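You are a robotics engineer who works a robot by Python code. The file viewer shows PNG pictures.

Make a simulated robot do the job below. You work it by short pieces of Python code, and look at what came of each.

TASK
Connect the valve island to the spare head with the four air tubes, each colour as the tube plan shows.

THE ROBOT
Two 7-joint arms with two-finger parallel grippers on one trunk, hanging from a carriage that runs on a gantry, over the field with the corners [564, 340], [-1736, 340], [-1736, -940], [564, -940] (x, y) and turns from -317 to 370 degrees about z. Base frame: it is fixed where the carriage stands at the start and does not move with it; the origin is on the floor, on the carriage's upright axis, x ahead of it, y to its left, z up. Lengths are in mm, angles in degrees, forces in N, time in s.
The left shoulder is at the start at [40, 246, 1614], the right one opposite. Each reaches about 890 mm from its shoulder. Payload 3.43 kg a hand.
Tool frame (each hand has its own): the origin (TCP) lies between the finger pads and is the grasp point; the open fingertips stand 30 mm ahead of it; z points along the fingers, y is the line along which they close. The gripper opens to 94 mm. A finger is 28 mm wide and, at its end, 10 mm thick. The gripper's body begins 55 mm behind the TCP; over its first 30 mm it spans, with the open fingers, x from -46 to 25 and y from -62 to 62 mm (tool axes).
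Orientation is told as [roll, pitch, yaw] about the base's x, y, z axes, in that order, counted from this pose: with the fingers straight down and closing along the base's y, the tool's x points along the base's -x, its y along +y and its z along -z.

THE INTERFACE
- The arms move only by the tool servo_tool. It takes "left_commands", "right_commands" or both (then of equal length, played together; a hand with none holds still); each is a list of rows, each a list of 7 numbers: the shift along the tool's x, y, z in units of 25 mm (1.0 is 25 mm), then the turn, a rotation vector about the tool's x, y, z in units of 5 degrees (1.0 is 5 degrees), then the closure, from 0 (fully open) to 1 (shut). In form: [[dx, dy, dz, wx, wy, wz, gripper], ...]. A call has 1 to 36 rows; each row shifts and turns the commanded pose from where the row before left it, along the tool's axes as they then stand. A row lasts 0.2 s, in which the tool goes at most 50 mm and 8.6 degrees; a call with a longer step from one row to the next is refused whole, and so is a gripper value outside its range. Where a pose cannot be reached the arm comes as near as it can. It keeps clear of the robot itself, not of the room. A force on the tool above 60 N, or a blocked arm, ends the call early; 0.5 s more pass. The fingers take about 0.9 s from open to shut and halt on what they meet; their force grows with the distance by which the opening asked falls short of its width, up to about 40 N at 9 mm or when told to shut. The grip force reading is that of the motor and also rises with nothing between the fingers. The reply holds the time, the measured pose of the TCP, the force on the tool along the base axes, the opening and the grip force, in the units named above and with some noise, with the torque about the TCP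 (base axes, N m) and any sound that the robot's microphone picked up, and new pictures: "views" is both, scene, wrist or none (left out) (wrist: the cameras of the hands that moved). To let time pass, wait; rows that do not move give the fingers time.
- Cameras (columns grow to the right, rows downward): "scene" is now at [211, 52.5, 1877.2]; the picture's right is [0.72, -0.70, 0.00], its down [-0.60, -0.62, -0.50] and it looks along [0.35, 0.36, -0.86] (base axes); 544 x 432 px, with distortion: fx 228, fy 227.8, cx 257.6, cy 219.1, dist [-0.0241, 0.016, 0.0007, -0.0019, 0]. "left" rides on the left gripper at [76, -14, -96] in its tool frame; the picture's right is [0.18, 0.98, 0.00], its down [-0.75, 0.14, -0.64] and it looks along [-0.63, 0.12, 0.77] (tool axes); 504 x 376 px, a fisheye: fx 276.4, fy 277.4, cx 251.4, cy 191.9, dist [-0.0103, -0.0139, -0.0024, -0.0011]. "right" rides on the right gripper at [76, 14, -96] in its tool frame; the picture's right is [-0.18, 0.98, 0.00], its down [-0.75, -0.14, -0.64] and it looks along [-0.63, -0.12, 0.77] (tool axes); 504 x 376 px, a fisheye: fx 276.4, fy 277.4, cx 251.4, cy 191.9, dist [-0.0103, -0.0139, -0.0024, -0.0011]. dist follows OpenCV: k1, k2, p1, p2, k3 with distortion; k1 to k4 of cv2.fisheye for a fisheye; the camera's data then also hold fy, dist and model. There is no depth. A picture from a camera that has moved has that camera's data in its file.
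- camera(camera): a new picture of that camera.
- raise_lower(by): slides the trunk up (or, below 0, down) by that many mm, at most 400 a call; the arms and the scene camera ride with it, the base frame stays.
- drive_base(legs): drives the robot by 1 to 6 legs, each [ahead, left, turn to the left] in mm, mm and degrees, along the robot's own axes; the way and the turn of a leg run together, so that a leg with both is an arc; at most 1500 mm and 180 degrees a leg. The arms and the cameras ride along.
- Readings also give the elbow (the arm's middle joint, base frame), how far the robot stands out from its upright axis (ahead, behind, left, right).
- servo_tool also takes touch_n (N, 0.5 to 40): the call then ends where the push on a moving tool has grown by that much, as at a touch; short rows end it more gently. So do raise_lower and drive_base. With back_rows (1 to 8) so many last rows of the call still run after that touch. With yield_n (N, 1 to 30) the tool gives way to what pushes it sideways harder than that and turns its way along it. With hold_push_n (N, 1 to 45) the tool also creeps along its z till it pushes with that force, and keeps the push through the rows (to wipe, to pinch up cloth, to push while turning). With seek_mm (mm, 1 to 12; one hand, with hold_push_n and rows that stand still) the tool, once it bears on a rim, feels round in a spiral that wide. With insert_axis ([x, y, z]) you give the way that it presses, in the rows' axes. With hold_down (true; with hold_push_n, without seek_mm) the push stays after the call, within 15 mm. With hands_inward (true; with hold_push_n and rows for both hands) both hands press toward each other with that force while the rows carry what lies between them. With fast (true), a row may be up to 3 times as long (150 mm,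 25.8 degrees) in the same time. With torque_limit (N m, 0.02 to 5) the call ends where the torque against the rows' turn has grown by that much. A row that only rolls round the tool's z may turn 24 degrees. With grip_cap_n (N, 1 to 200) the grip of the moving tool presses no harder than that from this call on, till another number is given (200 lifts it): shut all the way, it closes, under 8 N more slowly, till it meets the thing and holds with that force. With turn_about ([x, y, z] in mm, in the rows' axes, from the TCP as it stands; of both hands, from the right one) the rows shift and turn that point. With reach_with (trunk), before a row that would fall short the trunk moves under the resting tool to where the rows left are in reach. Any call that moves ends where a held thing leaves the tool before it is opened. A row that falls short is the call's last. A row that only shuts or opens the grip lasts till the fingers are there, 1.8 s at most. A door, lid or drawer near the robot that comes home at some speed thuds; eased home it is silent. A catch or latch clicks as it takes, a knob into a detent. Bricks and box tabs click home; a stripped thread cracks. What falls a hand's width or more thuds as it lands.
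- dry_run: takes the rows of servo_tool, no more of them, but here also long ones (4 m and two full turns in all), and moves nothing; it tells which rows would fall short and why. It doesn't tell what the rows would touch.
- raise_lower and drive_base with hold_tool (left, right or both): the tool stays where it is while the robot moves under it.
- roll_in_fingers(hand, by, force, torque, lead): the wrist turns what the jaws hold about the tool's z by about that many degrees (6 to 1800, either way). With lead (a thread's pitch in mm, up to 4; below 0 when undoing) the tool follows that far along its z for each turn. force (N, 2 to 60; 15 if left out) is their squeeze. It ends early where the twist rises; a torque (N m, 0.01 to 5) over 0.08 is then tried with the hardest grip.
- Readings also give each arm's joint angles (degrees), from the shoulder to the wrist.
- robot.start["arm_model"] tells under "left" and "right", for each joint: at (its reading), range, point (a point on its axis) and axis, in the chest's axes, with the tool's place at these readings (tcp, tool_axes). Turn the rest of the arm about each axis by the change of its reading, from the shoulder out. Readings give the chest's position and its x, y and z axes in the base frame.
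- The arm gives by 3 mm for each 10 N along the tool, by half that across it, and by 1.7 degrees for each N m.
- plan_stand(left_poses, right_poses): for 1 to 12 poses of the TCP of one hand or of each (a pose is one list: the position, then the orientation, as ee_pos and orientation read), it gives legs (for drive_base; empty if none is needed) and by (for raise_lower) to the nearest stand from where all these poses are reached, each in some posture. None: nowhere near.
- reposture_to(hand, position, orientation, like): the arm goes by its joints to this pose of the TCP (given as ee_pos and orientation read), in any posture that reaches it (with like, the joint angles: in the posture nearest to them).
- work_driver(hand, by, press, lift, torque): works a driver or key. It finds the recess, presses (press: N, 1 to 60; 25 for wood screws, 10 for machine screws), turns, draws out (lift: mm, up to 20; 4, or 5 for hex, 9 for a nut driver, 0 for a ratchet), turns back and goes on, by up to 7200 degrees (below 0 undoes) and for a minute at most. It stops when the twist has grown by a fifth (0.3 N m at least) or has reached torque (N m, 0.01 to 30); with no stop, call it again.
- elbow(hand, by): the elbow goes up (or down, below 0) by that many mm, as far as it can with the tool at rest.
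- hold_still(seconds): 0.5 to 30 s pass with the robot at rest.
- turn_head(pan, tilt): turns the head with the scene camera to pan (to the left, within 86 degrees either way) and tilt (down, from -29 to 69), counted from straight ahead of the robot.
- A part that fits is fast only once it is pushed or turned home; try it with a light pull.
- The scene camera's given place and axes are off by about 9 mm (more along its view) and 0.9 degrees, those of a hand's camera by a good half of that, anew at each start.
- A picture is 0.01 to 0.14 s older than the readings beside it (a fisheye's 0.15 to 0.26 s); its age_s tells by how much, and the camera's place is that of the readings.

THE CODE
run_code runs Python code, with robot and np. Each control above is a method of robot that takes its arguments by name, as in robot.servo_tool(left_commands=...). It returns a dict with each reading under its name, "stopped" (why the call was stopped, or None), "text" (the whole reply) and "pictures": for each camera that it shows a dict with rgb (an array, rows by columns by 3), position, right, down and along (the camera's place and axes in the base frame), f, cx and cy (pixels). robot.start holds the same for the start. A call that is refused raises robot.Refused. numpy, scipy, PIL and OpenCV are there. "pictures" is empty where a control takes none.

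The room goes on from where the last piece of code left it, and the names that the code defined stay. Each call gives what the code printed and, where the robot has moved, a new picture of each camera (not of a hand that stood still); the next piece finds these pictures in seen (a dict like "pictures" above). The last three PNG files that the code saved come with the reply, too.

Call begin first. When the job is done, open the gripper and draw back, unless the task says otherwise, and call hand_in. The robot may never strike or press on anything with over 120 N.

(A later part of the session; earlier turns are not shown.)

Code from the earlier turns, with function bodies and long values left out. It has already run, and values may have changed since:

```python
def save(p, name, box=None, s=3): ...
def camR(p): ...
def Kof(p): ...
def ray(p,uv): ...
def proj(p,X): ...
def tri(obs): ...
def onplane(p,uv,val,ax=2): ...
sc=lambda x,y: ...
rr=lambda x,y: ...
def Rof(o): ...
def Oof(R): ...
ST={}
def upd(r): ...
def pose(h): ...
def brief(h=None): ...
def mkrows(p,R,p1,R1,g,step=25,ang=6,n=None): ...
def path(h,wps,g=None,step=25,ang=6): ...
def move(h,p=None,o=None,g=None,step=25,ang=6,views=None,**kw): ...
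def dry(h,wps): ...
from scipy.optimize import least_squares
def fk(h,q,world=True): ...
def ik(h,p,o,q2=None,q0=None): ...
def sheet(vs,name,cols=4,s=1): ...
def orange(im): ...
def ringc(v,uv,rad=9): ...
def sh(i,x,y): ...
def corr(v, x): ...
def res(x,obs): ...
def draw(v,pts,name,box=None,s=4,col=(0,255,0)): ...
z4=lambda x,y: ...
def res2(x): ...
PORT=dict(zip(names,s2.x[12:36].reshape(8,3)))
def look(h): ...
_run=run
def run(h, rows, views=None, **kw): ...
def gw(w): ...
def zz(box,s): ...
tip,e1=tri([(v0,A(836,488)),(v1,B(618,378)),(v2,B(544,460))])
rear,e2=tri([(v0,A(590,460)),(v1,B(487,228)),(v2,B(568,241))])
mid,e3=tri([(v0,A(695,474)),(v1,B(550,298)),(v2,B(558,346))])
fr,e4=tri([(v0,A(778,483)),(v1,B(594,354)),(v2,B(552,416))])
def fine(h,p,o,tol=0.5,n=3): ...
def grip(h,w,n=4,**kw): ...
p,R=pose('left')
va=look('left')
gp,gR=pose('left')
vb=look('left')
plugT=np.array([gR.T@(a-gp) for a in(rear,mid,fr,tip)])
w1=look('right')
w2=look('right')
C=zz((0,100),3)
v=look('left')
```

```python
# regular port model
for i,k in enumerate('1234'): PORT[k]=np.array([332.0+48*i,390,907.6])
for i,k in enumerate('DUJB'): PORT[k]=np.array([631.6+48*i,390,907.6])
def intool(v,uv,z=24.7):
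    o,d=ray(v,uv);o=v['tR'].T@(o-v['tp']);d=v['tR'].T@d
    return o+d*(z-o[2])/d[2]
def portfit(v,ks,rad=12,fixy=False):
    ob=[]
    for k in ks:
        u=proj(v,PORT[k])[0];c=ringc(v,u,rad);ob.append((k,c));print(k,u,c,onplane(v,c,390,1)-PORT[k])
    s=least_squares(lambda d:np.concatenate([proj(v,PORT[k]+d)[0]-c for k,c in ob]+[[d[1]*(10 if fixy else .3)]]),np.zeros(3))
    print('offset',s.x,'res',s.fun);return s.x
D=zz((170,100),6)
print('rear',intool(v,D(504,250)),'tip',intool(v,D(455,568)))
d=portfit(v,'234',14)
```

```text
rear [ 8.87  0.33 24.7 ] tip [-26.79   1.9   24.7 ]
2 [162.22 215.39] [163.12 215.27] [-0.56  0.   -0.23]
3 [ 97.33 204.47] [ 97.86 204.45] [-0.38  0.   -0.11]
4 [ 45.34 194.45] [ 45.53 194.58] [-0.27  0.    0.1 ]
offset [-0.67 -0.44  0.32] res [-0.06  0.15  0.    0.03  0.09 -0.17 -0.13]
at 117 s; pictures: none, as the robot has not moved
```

```python
def zoomplug(v,name,pts=[]):
    box=(190,110,310,230) if v['h']=='left' else (200,120,320,240)
    return draw(v,pts,name,box,7)
move('left',[332.4,356,932.3],[0,0,90],step=5);fine('left',np.array([332.4,356,932.3]),[0,0,90],n=2);brief('left')
v=look('left');d=portfit(v,'234',14);zoomplug(v,'a.png',[PORT['1']])
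p,R=pose('left')
r=move('left',[332.4,374,932.3],[0,0,90],step=1.5,touch_n=6);brief('left')
v=look('left');brief('left');zoomplug(v,'b.png',[PORT['1']]);
```

```text
left [332.4, 357.4, 929.6] [0.3, 0.2, 90.0] F [0.4, 0.1, -0.2] T [0.01, -0.03, 0.01] w 13.1 40.6 el [126.8, 75.6, 1196.6] q [10.1, -2.8, -32.2, 72.5, -21.1, -82.2, 53.2]
2 [163.98 195.95] [163.28 194.92] [ 0.65  0.   -0.82]
3 [ 94.13 185.87] [ 93.38 185.01] [ 0.91  0.   -0.7 ]
4 [ 39.54 177.36] [ 38.7 176.7] [ 1.24  0.   -0.53]
offset [ 0.44 -0.68  0.06] res [-0.05  0.14 -0.04  0.    0.12 -0.14 -0.2 ]
  >> stopped in row 10 (left hand): the force on the tool changed by as much as was asked; the commanded pose now lies on the row's line, as far along as the tool got
left [333.3, 366.1, 932.3] [0.2, 0.3, 90.0] F [-0.6, 0.1, -2.1] T [-0.04, -0.02, 0.02] w 13.1 40.2 el [129.4, 79.4, 1201.2] q [11.3, -3.5, -31.1, 70.8, -21.2, -82.1, 52.4]
STOPPED stopped in row 10 (left hand): the force on the tool changed by as much as was asked; the commanded pose now lies on the row's line, as far along as the tool got
left [333.4, 366.0, 932.1] [0.3, 0.0, 90.0] F [-2.2, -1.6, -3.4] T [-0.11, 0.04, 0.01] w 13.1 40.0 el [130.2, 79.8, 1201.7] q [11.4, -3.3, -31.6, 70.9, -20.9, -81.9, 52.6]
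at 124 s; pictures: scene, left, a.png, b.png
```

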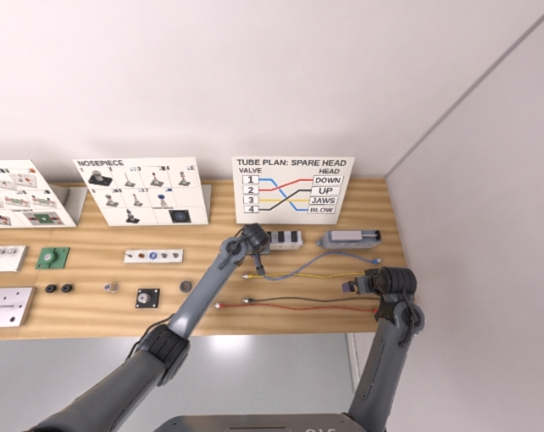

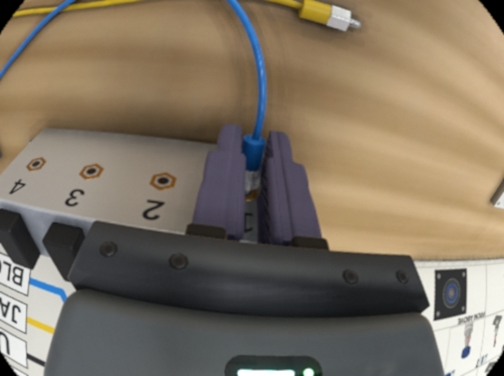

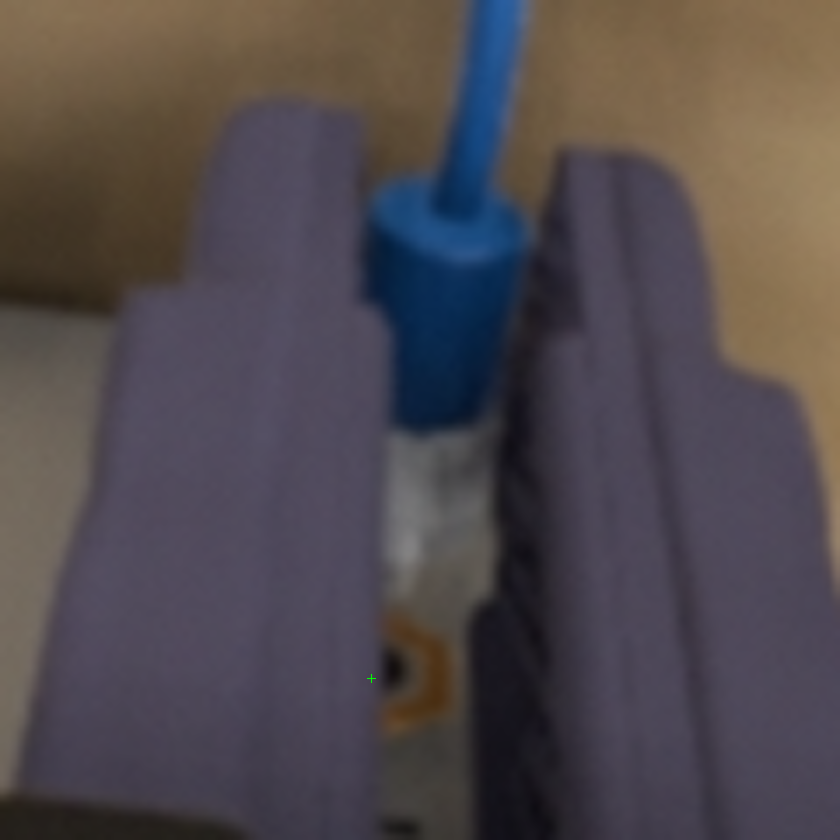

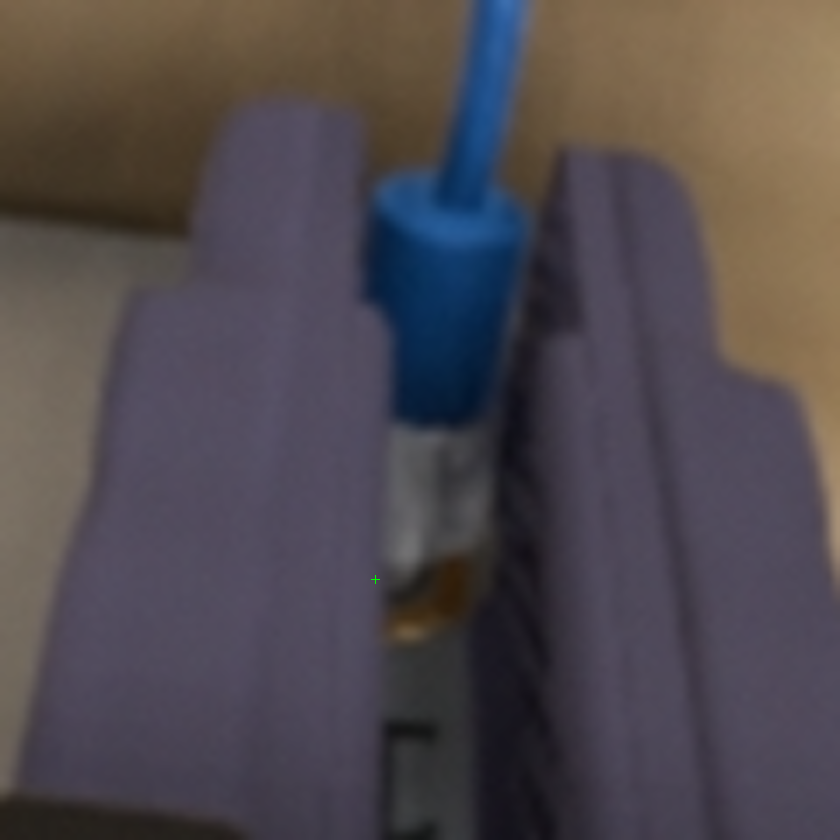

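```python
p,R=pose('left');move('left',p+[-0.7,0,-0.8]);upd(robot.hold_still(seconds=.5));brief('left')
r=_run('left',[[0,0,0,0,0,0,1]]*10,hold_push_n=20,seek_mm=3,insert_axis=[-1,0,0]);brief('left')
v=look('left');brief('left');zoomplug(v,'b.png',[PORT['1']]);
```

```text
left [333.3, 365.9, 932.1] [0.1, -0.2, 90.0] F [0.3, -0.6, -0.5] T [-0.02, 0.04, 0.01] w 13.1 40.0 el [127.2, 81.6, 1204.8] q [11.2, -3.2, -31.7, 71.1, -20.9, -81.7, 52.6]
  >> the left tool went since the first touch: [0.4, 7.7, 0.6]
  >> heard: snap
  >> stopped in row 10 (left hand): it sank and bears again, or is held from two sides; the commanded pose is now the measured one
left [333.0, 374.4, 933.0] [1.2, 4.1, 90.0] F [-0.8, -6.0, 0.7] T [0.11, -0.03, 0.04] w 13.2 40.1 el [148.4, 96.0, 1211.4] q [13.9, -6.4, -27.9, 65.8, -21.0, -84.9, 49.6]
STOPPED stopped in row 10 (left hand): it sank and bears again, or is held from two sides; the commanded pose is now the measured one
left [333.0, 374.4, 933.0] [1.2, 4.1, 90.0] F [-1.1, -4.6, 0.6] T [0.16, 0.01, 0.01] w 13.2 40.0 el [148.4, 96.0, 1211.4] q [14.0, -6.4, -27.9, 65.7, -21.0, -84.9, 49.6]
at 139 s; pictures: scene, left, b.png
```

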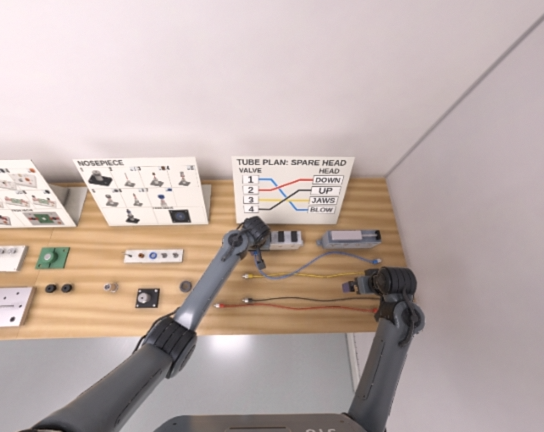

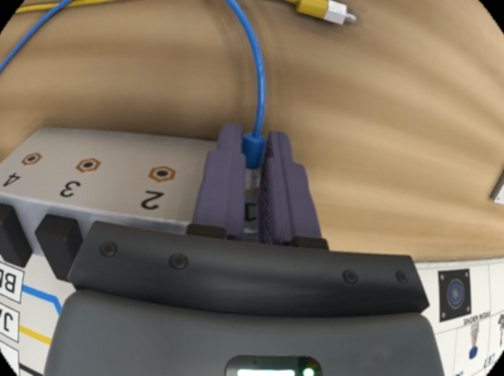

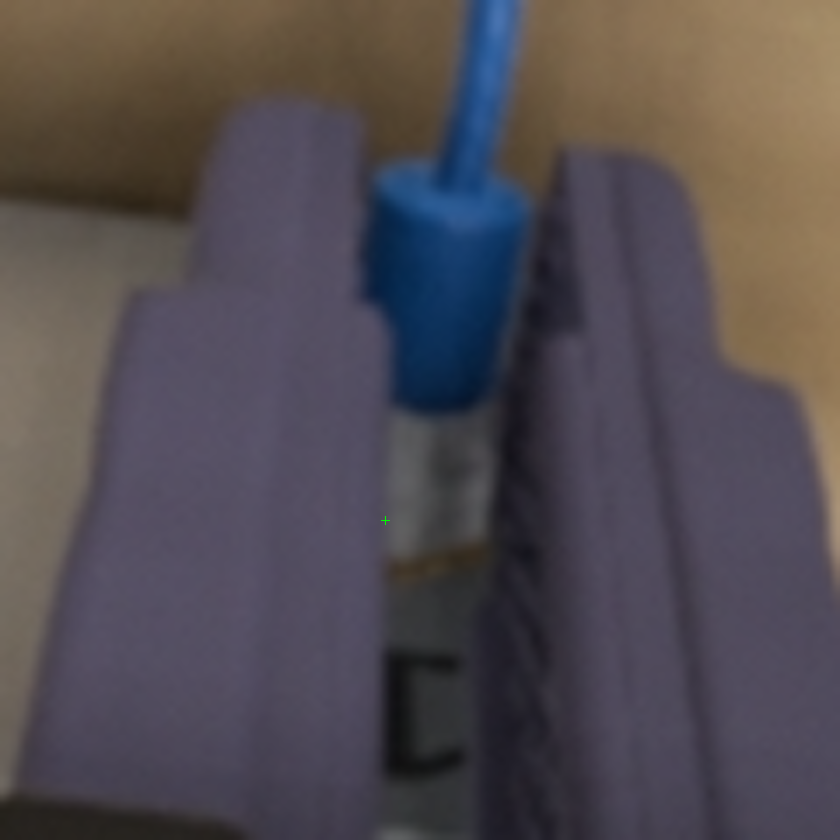

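```python
def pulltest(h,lim=3.5,maxn=8):
    y0=pose(h)[0][1]
    for i in range(maxn):
        p,R=pose(h);d=R.T@np.array([0,-1.,0])
        _run(h,[[*map(float,d/25),0,0,0,1]]);upd(robot.hold_still(seconds=.5))
        F=ST[h+'_wrist_force'];print('  pull',i+1,ST[h+'_ee_pos'],ST[h+'_orientation'],F)
        if F[1]>lim: 
            _run(h,[[*map(float,-d/25),0,0,0,1]]);return True
    return False
print(pulltest('left'))
```

```text
pull 1 [333.0, 374.3, 933.0] [1.2, 4.1, 90.0] [-0.3, -2.4, -0.8]
  pull 2 [333.0, 374.3, 933.0] [1.2, 4.1, 90.0] [1.0, -1.6, -2.3]
  pull 3 [333.0, 374.3, 933.0] [1.2, 4.1, 90.0] [0.1, 0.7, -3.3]
  pull 4 [333.0, 374.3, 933.1] [1.2, 4.1, 90.0] [0.3, 4.2, -5.1]
True
at 143 s; pictures: scene
```

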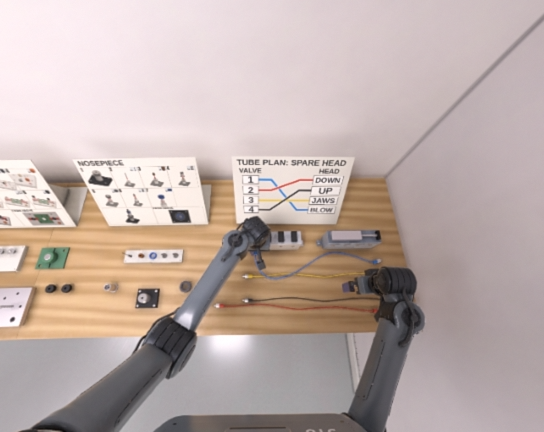

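```python
def release(h):
    grip(h,30,3);p,R=pose(h)
    move(h,p+[0,-3,30],[0,0,90],step=8)
    move(h,p+[0,-30,65],[0,0,90],step=15)
release('left');brief('left')
move('left',[350,310,985],[0,0,90],g=0);v=look('left');draw(v,[],'a.png',(100,40,400,260),4)
move('right',[770,280,1000],[0,0,75]);w1=look('right');brief('right');draw(w1,[],'b.png',None,2.5);
```

```text
left [333.9, 343.8, 998.6] [0.0, 0.0, 90.1] F [0.2, 0.2, -0.9] T [0.05, -0.02, 0.01] w 29.7 0.0 el [132.6, 44.7, 1193.0] q [4.9, -4.5, -28.5, 87.7, -21.9, -94.3, 50.9]
right [771.0, 280.4, 1001.4] [0.0, 0.0, 74.7] F [1.2, 0.1, 0.0] T [0.0, 0.02, 0.01] w 94.0 0.0 el [567.5, -16.9, 1185.1] q [-4.6, -6.4, 38.6, 103.0, -21.8, -95.7, -2.4]
at 151 s; pictures: scene, right, left, a.png, b.png
```

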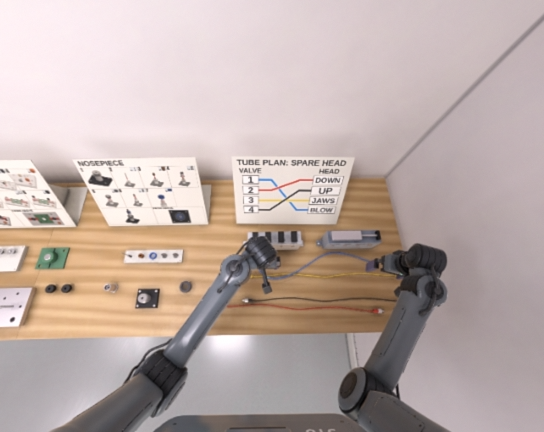

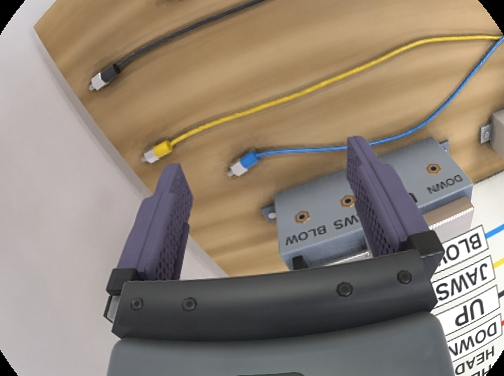

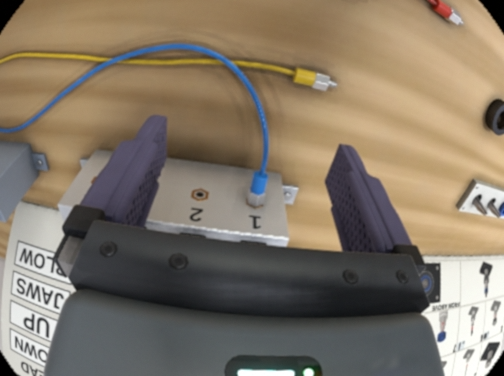

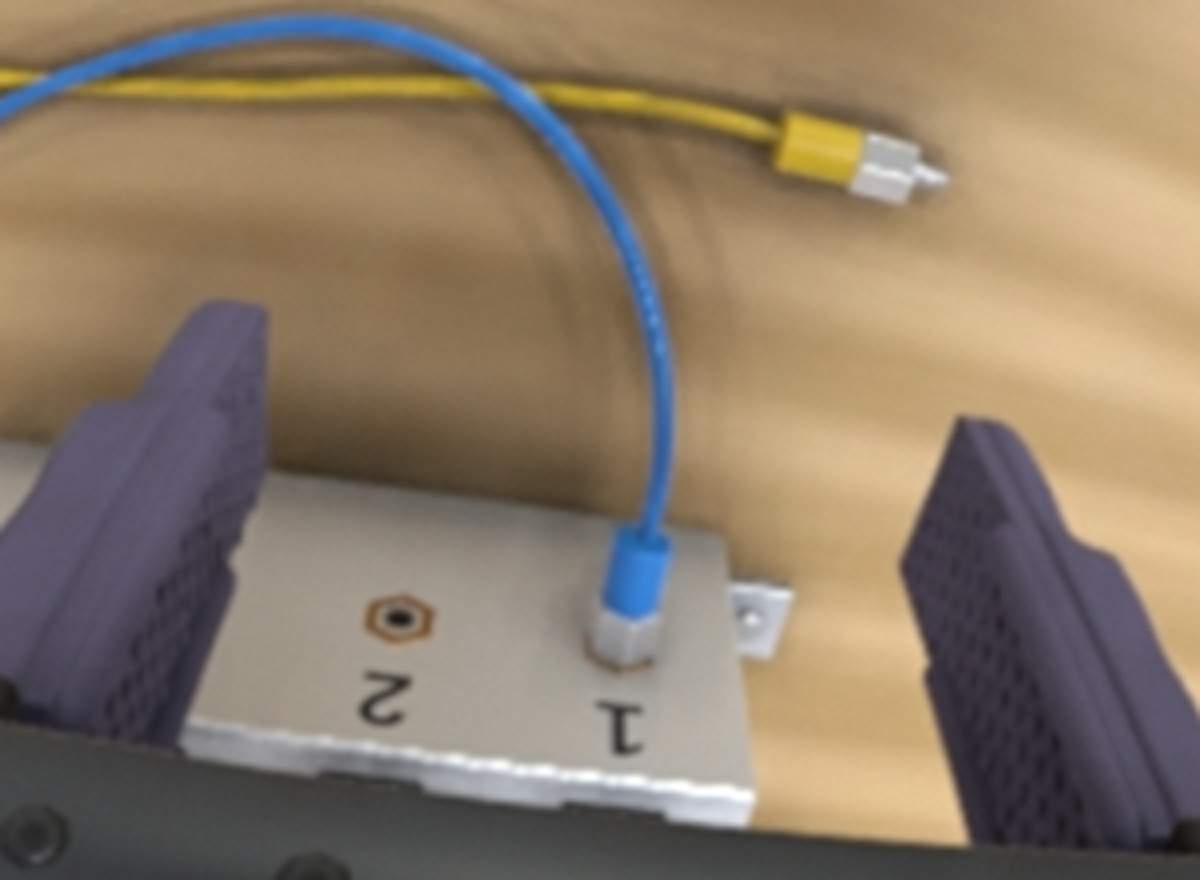

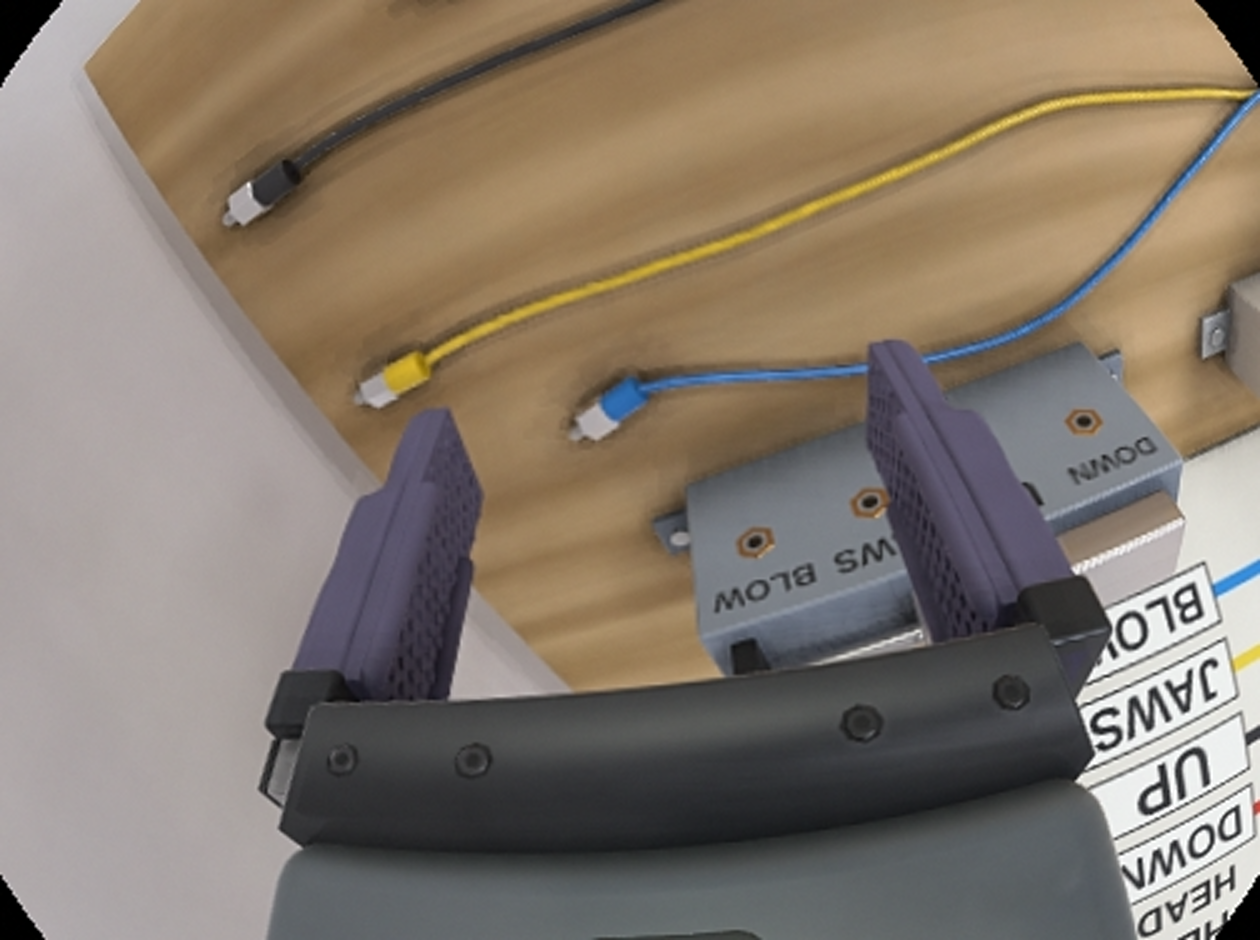

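```python
E=zz((0,0),2.5)
for n,u in dict(wall1=(86,68),wall2=(330,440),wall3=(560,690),headcorner=(688,486),headc2=(1080,343)).items(): print(n,onplane(w1,E(*u),859.5))
for n,u in dict(rear=(640,390),tip=(571,435),yrear=(426,366),ytip=(356,400),krear=(294,171),ktip=(224,220)).items(): print(n,onplane(w1,E(*u),866))
def ontool(v,uv,val,ax):
    o,d=ray(v,uv);o=v['tR'].T@(o-v['tp']);d=v['tR'].T@d
    return o+d*(val-o[ax])/d[ax]
for u in [(308,708),(280,828),(1045,626),(1093,755),(270,930),(1132,930),(265,722),(1108,625)]: print(u,ontool(w1,E(*u),25,0))
portfit(w1,'DB')
```

```text
wall1 [930.26  83.78 859.5 ]
wall2 [937.65 294.87 859.5 ]
wall3 [937.02 510.96 859.5 ]
headcorner [801.31 389.98 859.5 ]
headc2 [605.52 390.59 859.5 ]
rear [797.76 330.62 866.  ]
tip [833.01 338.17 866.  ]
yrear [869.43 282.51 866.  ]
ytip [906.96 281.39 866.  ]
krear [868.68 188.02 866.  ]
ktip [906.94 185.84 866.  ]
(308, 708) [ 25.   -44.17 -55.5 ]
(280, 828) [ 25.   -43.24 -72.91]
(1045, 626) [ 25.    47.06 -55.43]
(1093, 755) [ 25.    46.5  -73.02]
(270, 930) [ 25.   -41.36 -85.98]
(1132, 930) [ 25.    45.09 -93.24]
(265, 722) [ 25.   -50.72 -57.87]
(1108, 625) [ 25.    55.48 -57.5 ]
D [433.52 168.54] [433.13 168.44] [ 0.29  0.   -0.33]
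B [301.87 217.01] [301.77 216.6 ] [ 0.03  0.   -0.57]
offset [ 0.09  0.24 -0.7 ] res [-0.   -0.1  -0.    0.09  0.07]
at 151 s; pictures: none, as the robot has not moved
```

```python
move('left',[260,230,1000],[0,0,90])
def hover(h,rear,tip,z=920,w=34):
    d=np.array(tip[:2])-rear[:2];yaw=np.degrees(np.arctan2(d[1],d[0]));d/=np.linalg.norm(d)
    g=np.array(rear[:2])+10.5*d
    if h=='left' and yaw<-90: yaw+=360
    return g,yaw
g,yaw=hover('right',np.array([797.8,330.6]),np.array([833,338.2]))
run('right',path('right',[([790,300,975],[0,0,yaw]),([*g,950],[0,0,yaw])],g=gw(34)));brief('right')
move('right',[*g,918],[0,0,yaw],step=10);v=look('right');brief('right')
draw(v,[[797.8,330.6,866],[833,338.2,866]],'a.png',(170,70,350,230),6);
```

```text
right [807.6, 332.2, 949.0] [-0.1, 0.2, 12.3] F [0.0, 0.1, 0.3] T [0.03, 0.01, 0.0] w 34.1 0.1 el [611.2, 34.6, 1189.7] q [3.1, 1.4, 31.8, 83.2, 7.1, -86.7, 38.5]
right [810.5, 333.3, 916.4] [0.0, 0.1, 12.3] F [0.4, 0.0, -0.3] T [0.0, 0.03, 0.01] w 34.1 0.1 el [613.2, 42.5, 1193.5] q [4.7, 1.7, 32.6, 76.3, 6.8, -81.3, 38.2]
at 158 s; pictures: scene, right, left, a.png
```

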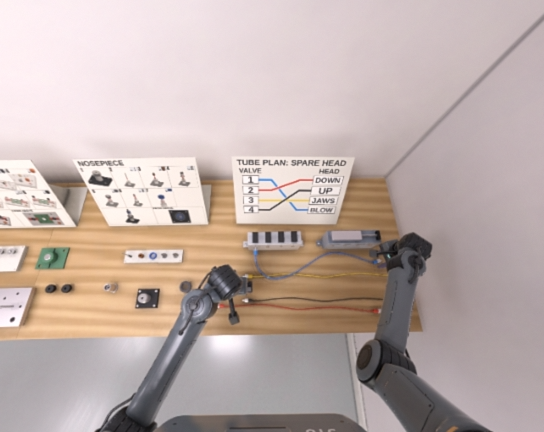

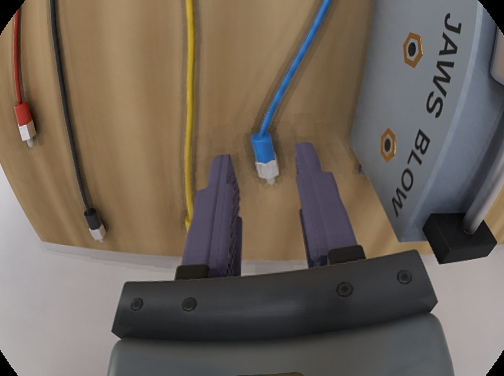

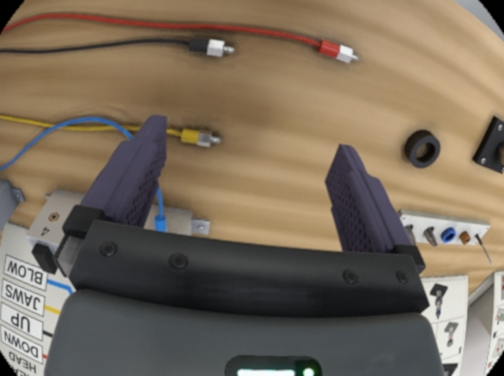

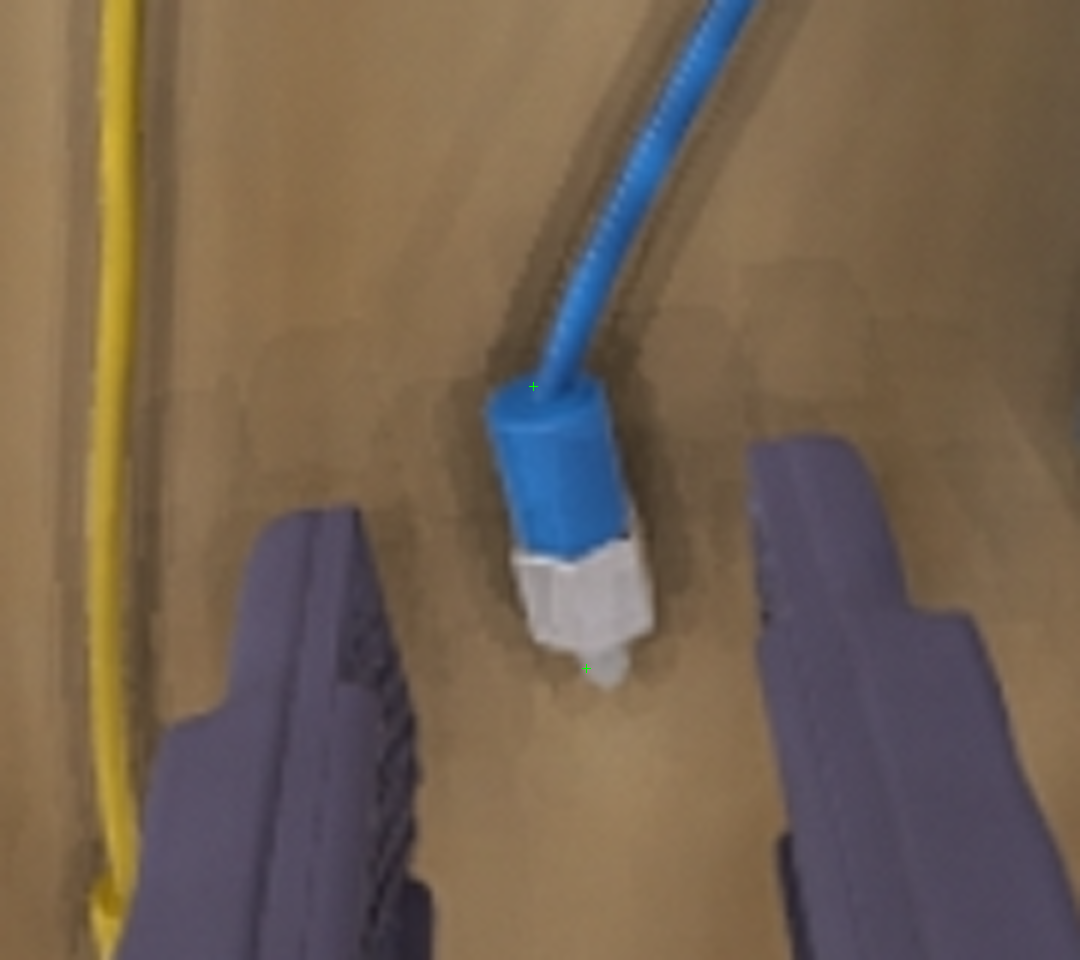

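```python
def pick(h,v,ur,ut,zmax=None):
    rear=onplane(v,ur,866);tip=onplane(v,ut,866);g,yaw=hover(h,rear,tip);print('rear',rear,'tip',tip,'len',np.linalg.norm(tip-rear),'grasp',g,yaw)
    o=[0,0,yaw]
    move(h,[*g,900],o,step=6);fine(h,np.array([*g,900]),o,tol=1.0,n=1)
    r=move(h,[*g,885],o,step=1.5,touch_n=3);brief(h)
    p,R=pose(h)
    if p[2]>892.5: raise RuntimeError('touched high')
    move(h,p+[0,0,0.9]);grip(h,0,5);va=look(h);brief(h)
    gp,gR=pose(h);move(h,gp+[0,0,44],step=10);vb=look(h);brief(h)
    save(np.hstack([zoomplug(va,None),zoomplug(vb,None)]),'a.png',s=1)
    return va,vb
Z=zz((170,70),6)
va,vb=pick('right',v,Z(546,402),Z(606,672))
```

```text
rear [799.55 331.97 866.  ] tip [833.5 340.5 866. ] len 35.01365871115081 grasp [809.73 334.53] 14.103455113747234
  >> stopped in row 11 (right hand): the force on the tool changed by as much as was asked; the commanded pose now lies on the row's line, as far along as the tool got
right [809.2, 333.5, 890.0] [0.0, -0.1, 14.0] F [-0.1, -0.5, 0.0] T [-0.04, 0.0, 0.0] w 34.1 0.1 el [617.8, 48.2, 1193.4] q [6.0, 2.3, 32.8, 70.3, 5.7, -76.5, 37.2]
STOPPED stopped in row 11 (right hand): the force on the tool changed by as much as was asked; the commanded pose now lies on the row's line, as far along as the tool got
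right [808.6, 334.0, 891.3] [0.0, -0.1, 14.0] F [0.2, 0.8, 0.5] T [-0.01, 0.0, -0.05] w 13.6 40.2 el [616.4, 48.0, 1194.8] q [5.9, 2.3, 32.8, 70.7, 5.8, -76.8, 37.2]
right [810.2, 333.4, 934.6] [0.0, -0.1, 14.0] F [-0.2, -0.2, 0.2] T [0.0, 0.02, 0.03] w 13.6 40.2 el [614.3, 36.2, 1192.5] q [3.8, 1.6, 31.9, 80.2, 6.7, -84.3, 37.0]
at 167 s; pictures: scene, right, a.png
```

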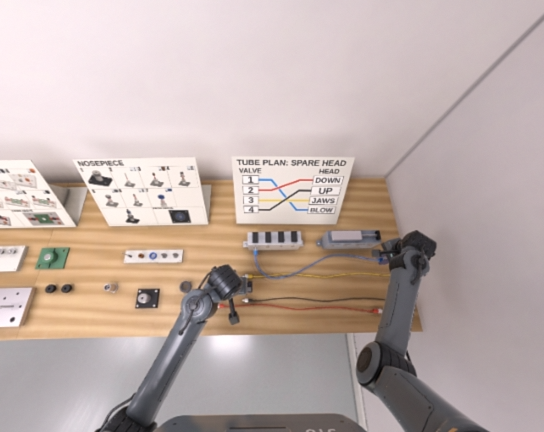

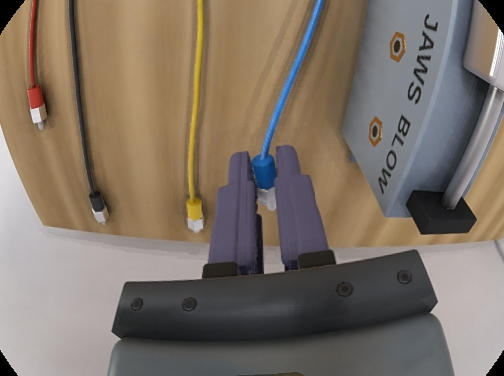

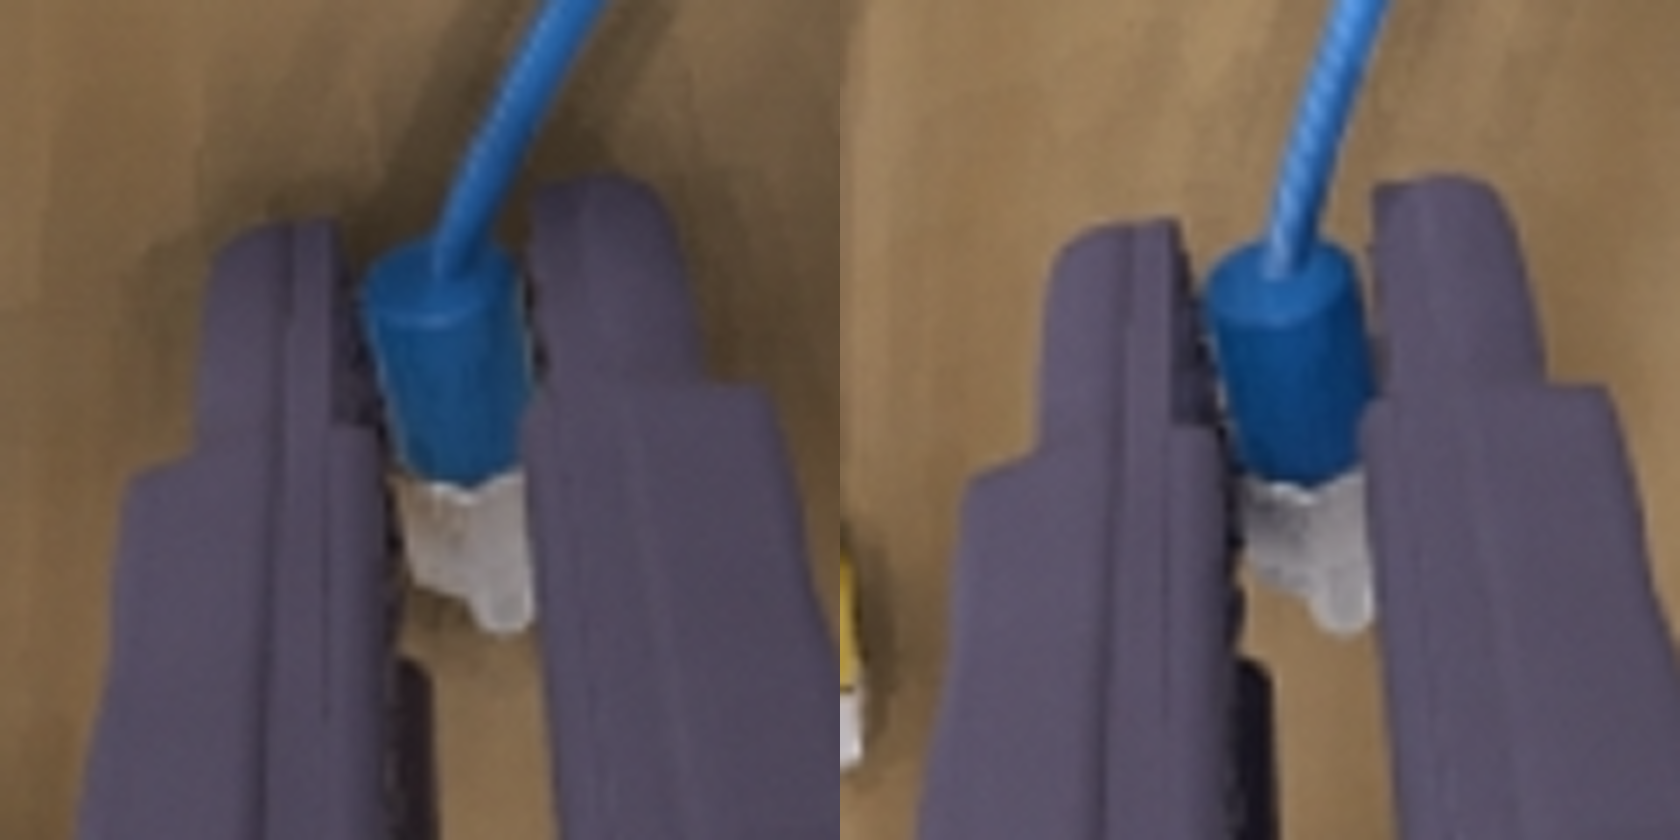

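```python
ZP={'left':zz((190,110),7),'right':zz((200,120),7)}
print('rear',intool(vb,ZP['right'](440,281)),'tip',intool(vb,ZP['right'](502,612)))
run('right',path('right',[([805,275,942],[0,0,35]),([778,290,940],[0,0,85]),([775.6,345,933],[0,0,90])],step=12,ang=4))
v=look('right');brief('right');d=portfit(v,'DUJ',14);zoomplug(v,'a.png',[PORT['B']]);
```

```text
rear [10.66  1.27 24.7 ] tip [-23.98   1.33  24.7 ]
right [774.1, 345.3, 934.0] [0.2, 0.1, 90.3] F [0.0, -0.5, 0.0] T [0.01, 0.04, 0.01] w 13.5 39.8 el [628.1, 28.0, 1192.4] q [2.4, 4.3, 29.7, 79.9, -25.7, -83.7, -4.8]
D [457.5  198.13] [457.45 198.18] [0.07 0.   0.04]
U [406.35 208.01] [406.49 208.15] [-0.05  0.    0.15]
J [342.69 218.63] [343.05 218.85] [-0.19  0.    0.25]
offset [-0.28  0.35 -0.18] res [ 0.07  0.1   0.    0.   -0.05 -0.11  0.11]
at 175 s; pictures: scene, right, a.png
```

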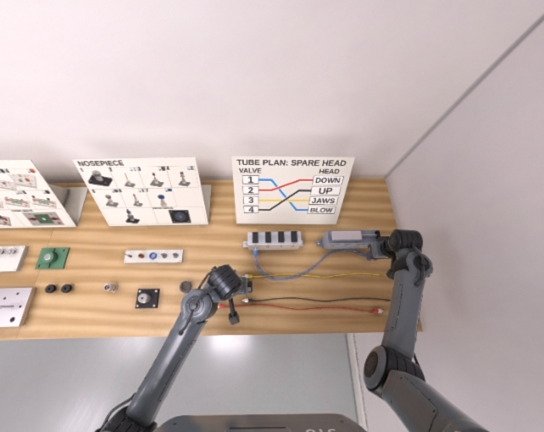

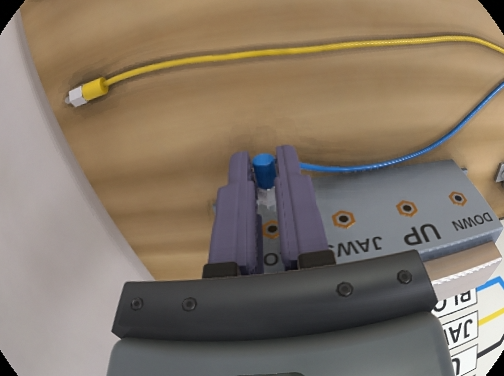

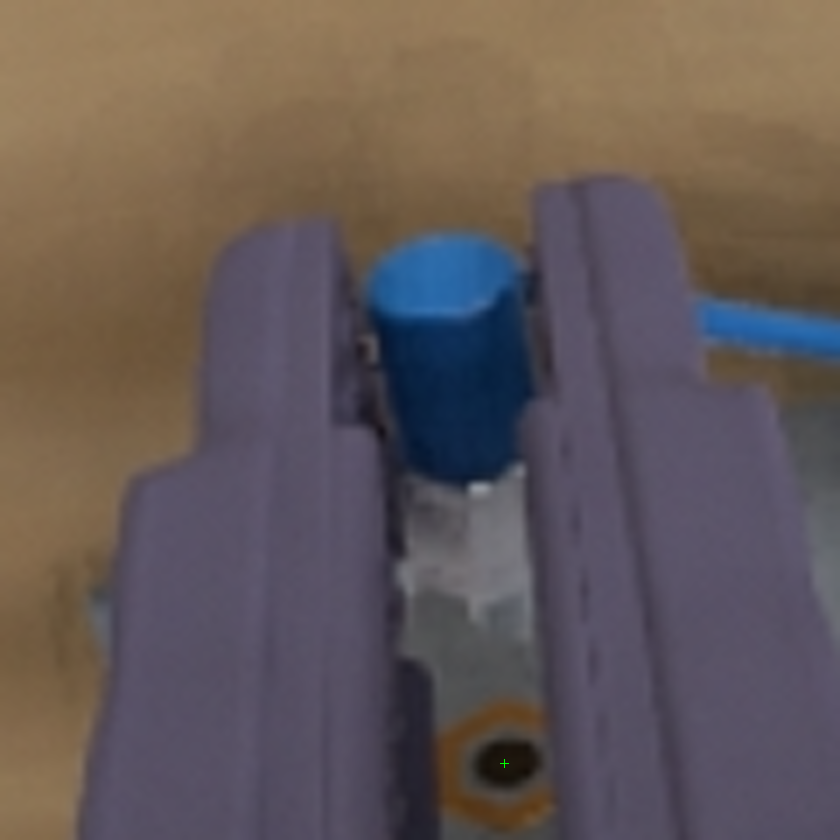

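```python
def feed(h,k,ty,tz=25.0,others=None,dx=0,dz=0):
    t=np.array([PORT[k][0]+ty+dx,355,PORT[k][2]+tz+dz]);o=[0,0,90]
    move(h,t,o,step=5);v0=look(h);brief(h)
    if others: portfit(v0,others,14)
    t[1]=373
    r=move(h,t,o,step=1.5,touch_n=6);v=look(h);brief(h)
    save(np.hstack([zoomplug(v0,None,[PORT[k]]),zoomplug(v,None,[PORT[k]])]),'a.png',s=1)
    return v
v=feed('right','B',1.2,others='DUJ')
```

```text
right [776.9, 354.5, 932.0] [0.2, 0.1, 90.3] F [0.3, -0.4, 0.8] T [0.01, 0.0, -0.01] w 13.5 40.6 el [631.2, 37.8, 1196.7] q [3.7, 5.3, 28.9, 77.7, -25.1, -83.0, -4.7]
D [464.64 191.8 ] [464.02 191.06] [ 0.07  0.   -0.87]
U [413.42 201.64] [412.76 200.77] [ 0.11  0.   -0.91]
J [348.29 212.57] [347.61 211.53] [ 0.2  0.  -1. ]
offset [ 0.26 -0.19 -0.74] res [-0.02 -0.06 -0.03 -0.02  0.04  0.08 -0.06]
  >> stopped in row 10 (right hand): the force on the tool changed by as much as was asked; the commanded pose now lies on the row's line, as far along as the tool got
right [777.5, 364.4, 932.9] [-0.1, 0.1, 90.0] F [-1.3, -1.7, 1.6] T [0.0, 0.03, 0.05] w 13.6 40.5 el [639.0, 43.2, 1196.7] q [5.1, 6.0, 27.7, 76.2, -24.3, -83.0, -4.2]
at 180 s; pictures: scene, right, a.png
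```

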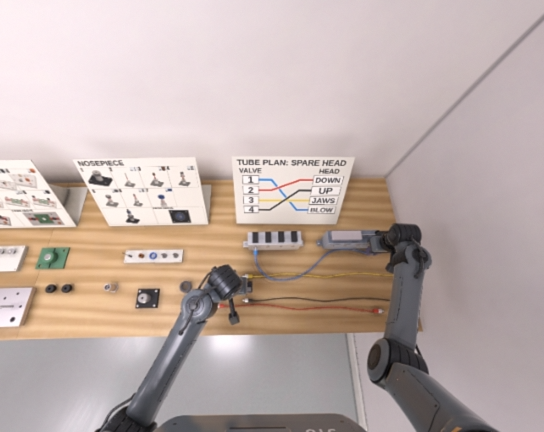

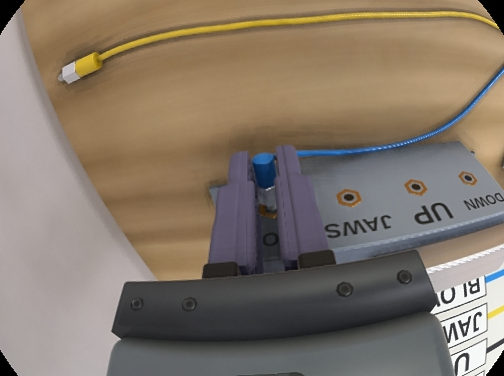

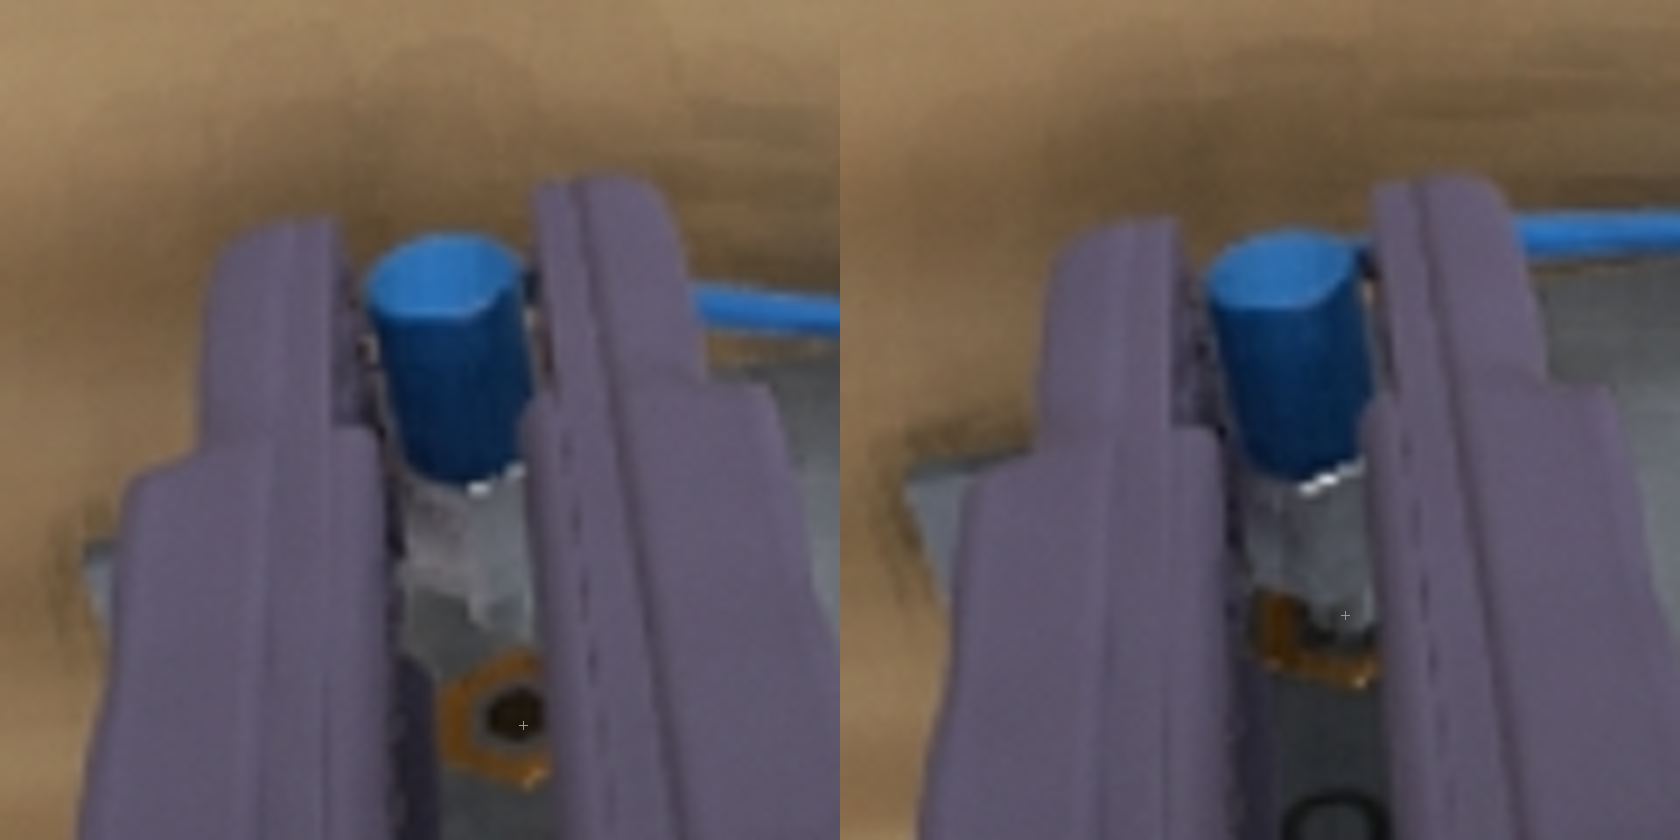

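```python
def press(h,N=20,seek=3):
    r=_run(h,[[0,0,0,0,0,0,1]]*10,hold_push_n=N,seek_mm=seek,insert_axis=[-1,0,0])
    v=look(h);brief(h);zoomplug(v,'b.png')
    return 'snap' in str(r.get('heard','')) 
ok=press('right');print(ok)
if ok: print(pulltest('right'))
```

```text
>> the right tool went since the first touch: [-0.5, 8.3, 1.4]
  >> heard: snap
  >> stopped in row 10 (right hand): it sank and bears again, or is held from two sides; the commanded pose is now the measured one
right [776.5, 373.5, 934.3] [-0.4, 3.8, 89.9] F [-0.5, -6.7, 1.7] T [0.13, 0.0, 0.13] w 13.6 40.2 el [646.7, 61.6, 1201.6] q [8.1, 7.9, 24.6, 72.3, -22.6, -85.8, -3.2]
True
  pull 1 [776.5, 373.5, 934.3] [-0.4, 3.7, 89.9] [-0.1, -4.0, -1.4]
  pull 2 [776.5, 373.4, 934.3] [-0.4, 3.7, 89.8] [2.0, -2.1, -2.9]
  pull 3 [776.4, 373.4, 934.2] [-0.4, 3.7, 89.8] [3.4, -0.2, -4.2]
  pull 4 [776.4, 373.4, 934.3] [-0.6, 3.7, 89.6] [2.7, 1.7, -4.9]
  pull 5 [776.4, 373.4, 934.2] [-0.6, 3.7, 89.6] [3.6, 4.6, -6.4]
True
at 189 s; pictures: scene, right, b.png
```

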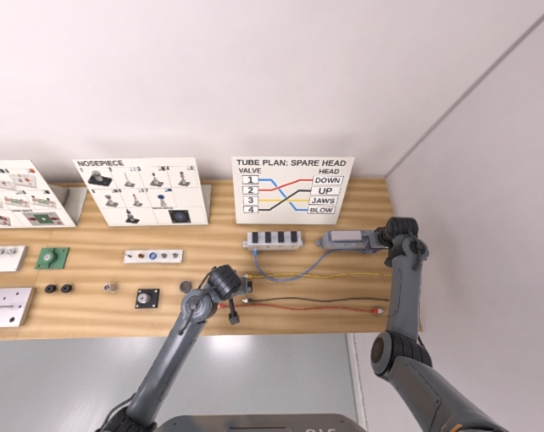

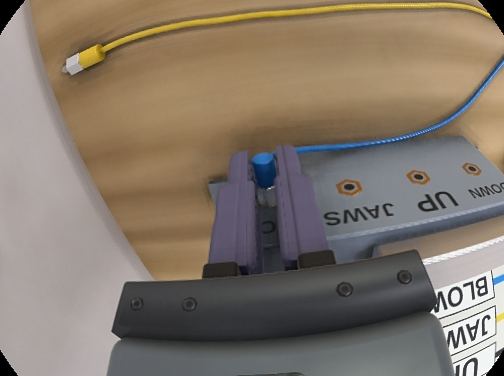

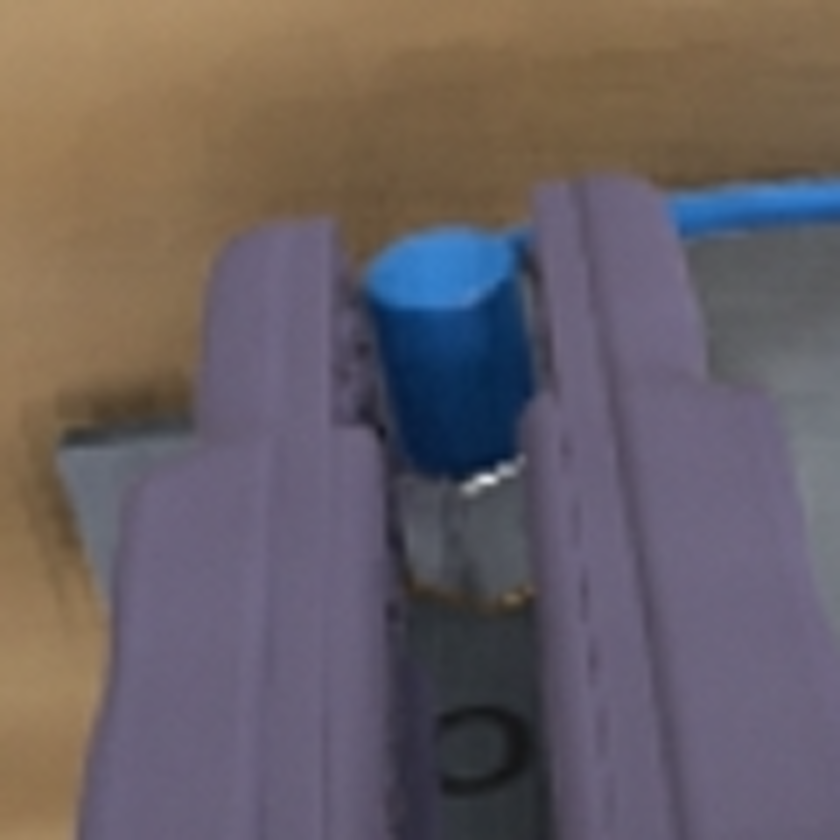

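```python
release('right');brief('right')
move('right',[740,300,985],[0,-8,90],g=0);w1=look('right');draw(w1,[],'a.png',None,3)
move('left',[380,220,1000],[0,0,90]);v=look('left');draw(v,[],'b.png',None,3);brief()
```

```text
right [776.8, 344.0, 999.9] [-0.1, 0.2, 90.3] F [1.1, 0.0, -0.3] T [0.03, 0.0, 0.0] w 29.5 0.0 el [602.5, 34.6, 1189.5] q [3.5, -0.4, 35.2, 92.0, -27.9, -95.3, -7.9]
left [382.0, 223.9, 999.8] [-0.1, 0.2, 89.9] F [0.0, 0.3, -0.8] T [0.05, 0.0, 0.03] w 93.6 0.2 el [108.2, -11.3, 1187.3] q [-3.7, 1.2, -45.4, 98.6, -17.0, -95.5, 62.5]
right [739.3, 300.9, 984.7] [0.2, -8.3, 89.8] F [0.8, 0.6, -0.2] T [0.03, 0.01, 0.0] w 94.0 0.1 el [551.3, -27.9, 1186.6] q [-6.8, -8.9, 37.4, 103.0, -29.7, -85.1, -8.7]
at 197 s; pictures: scene, right, left, a.png, b.png
```

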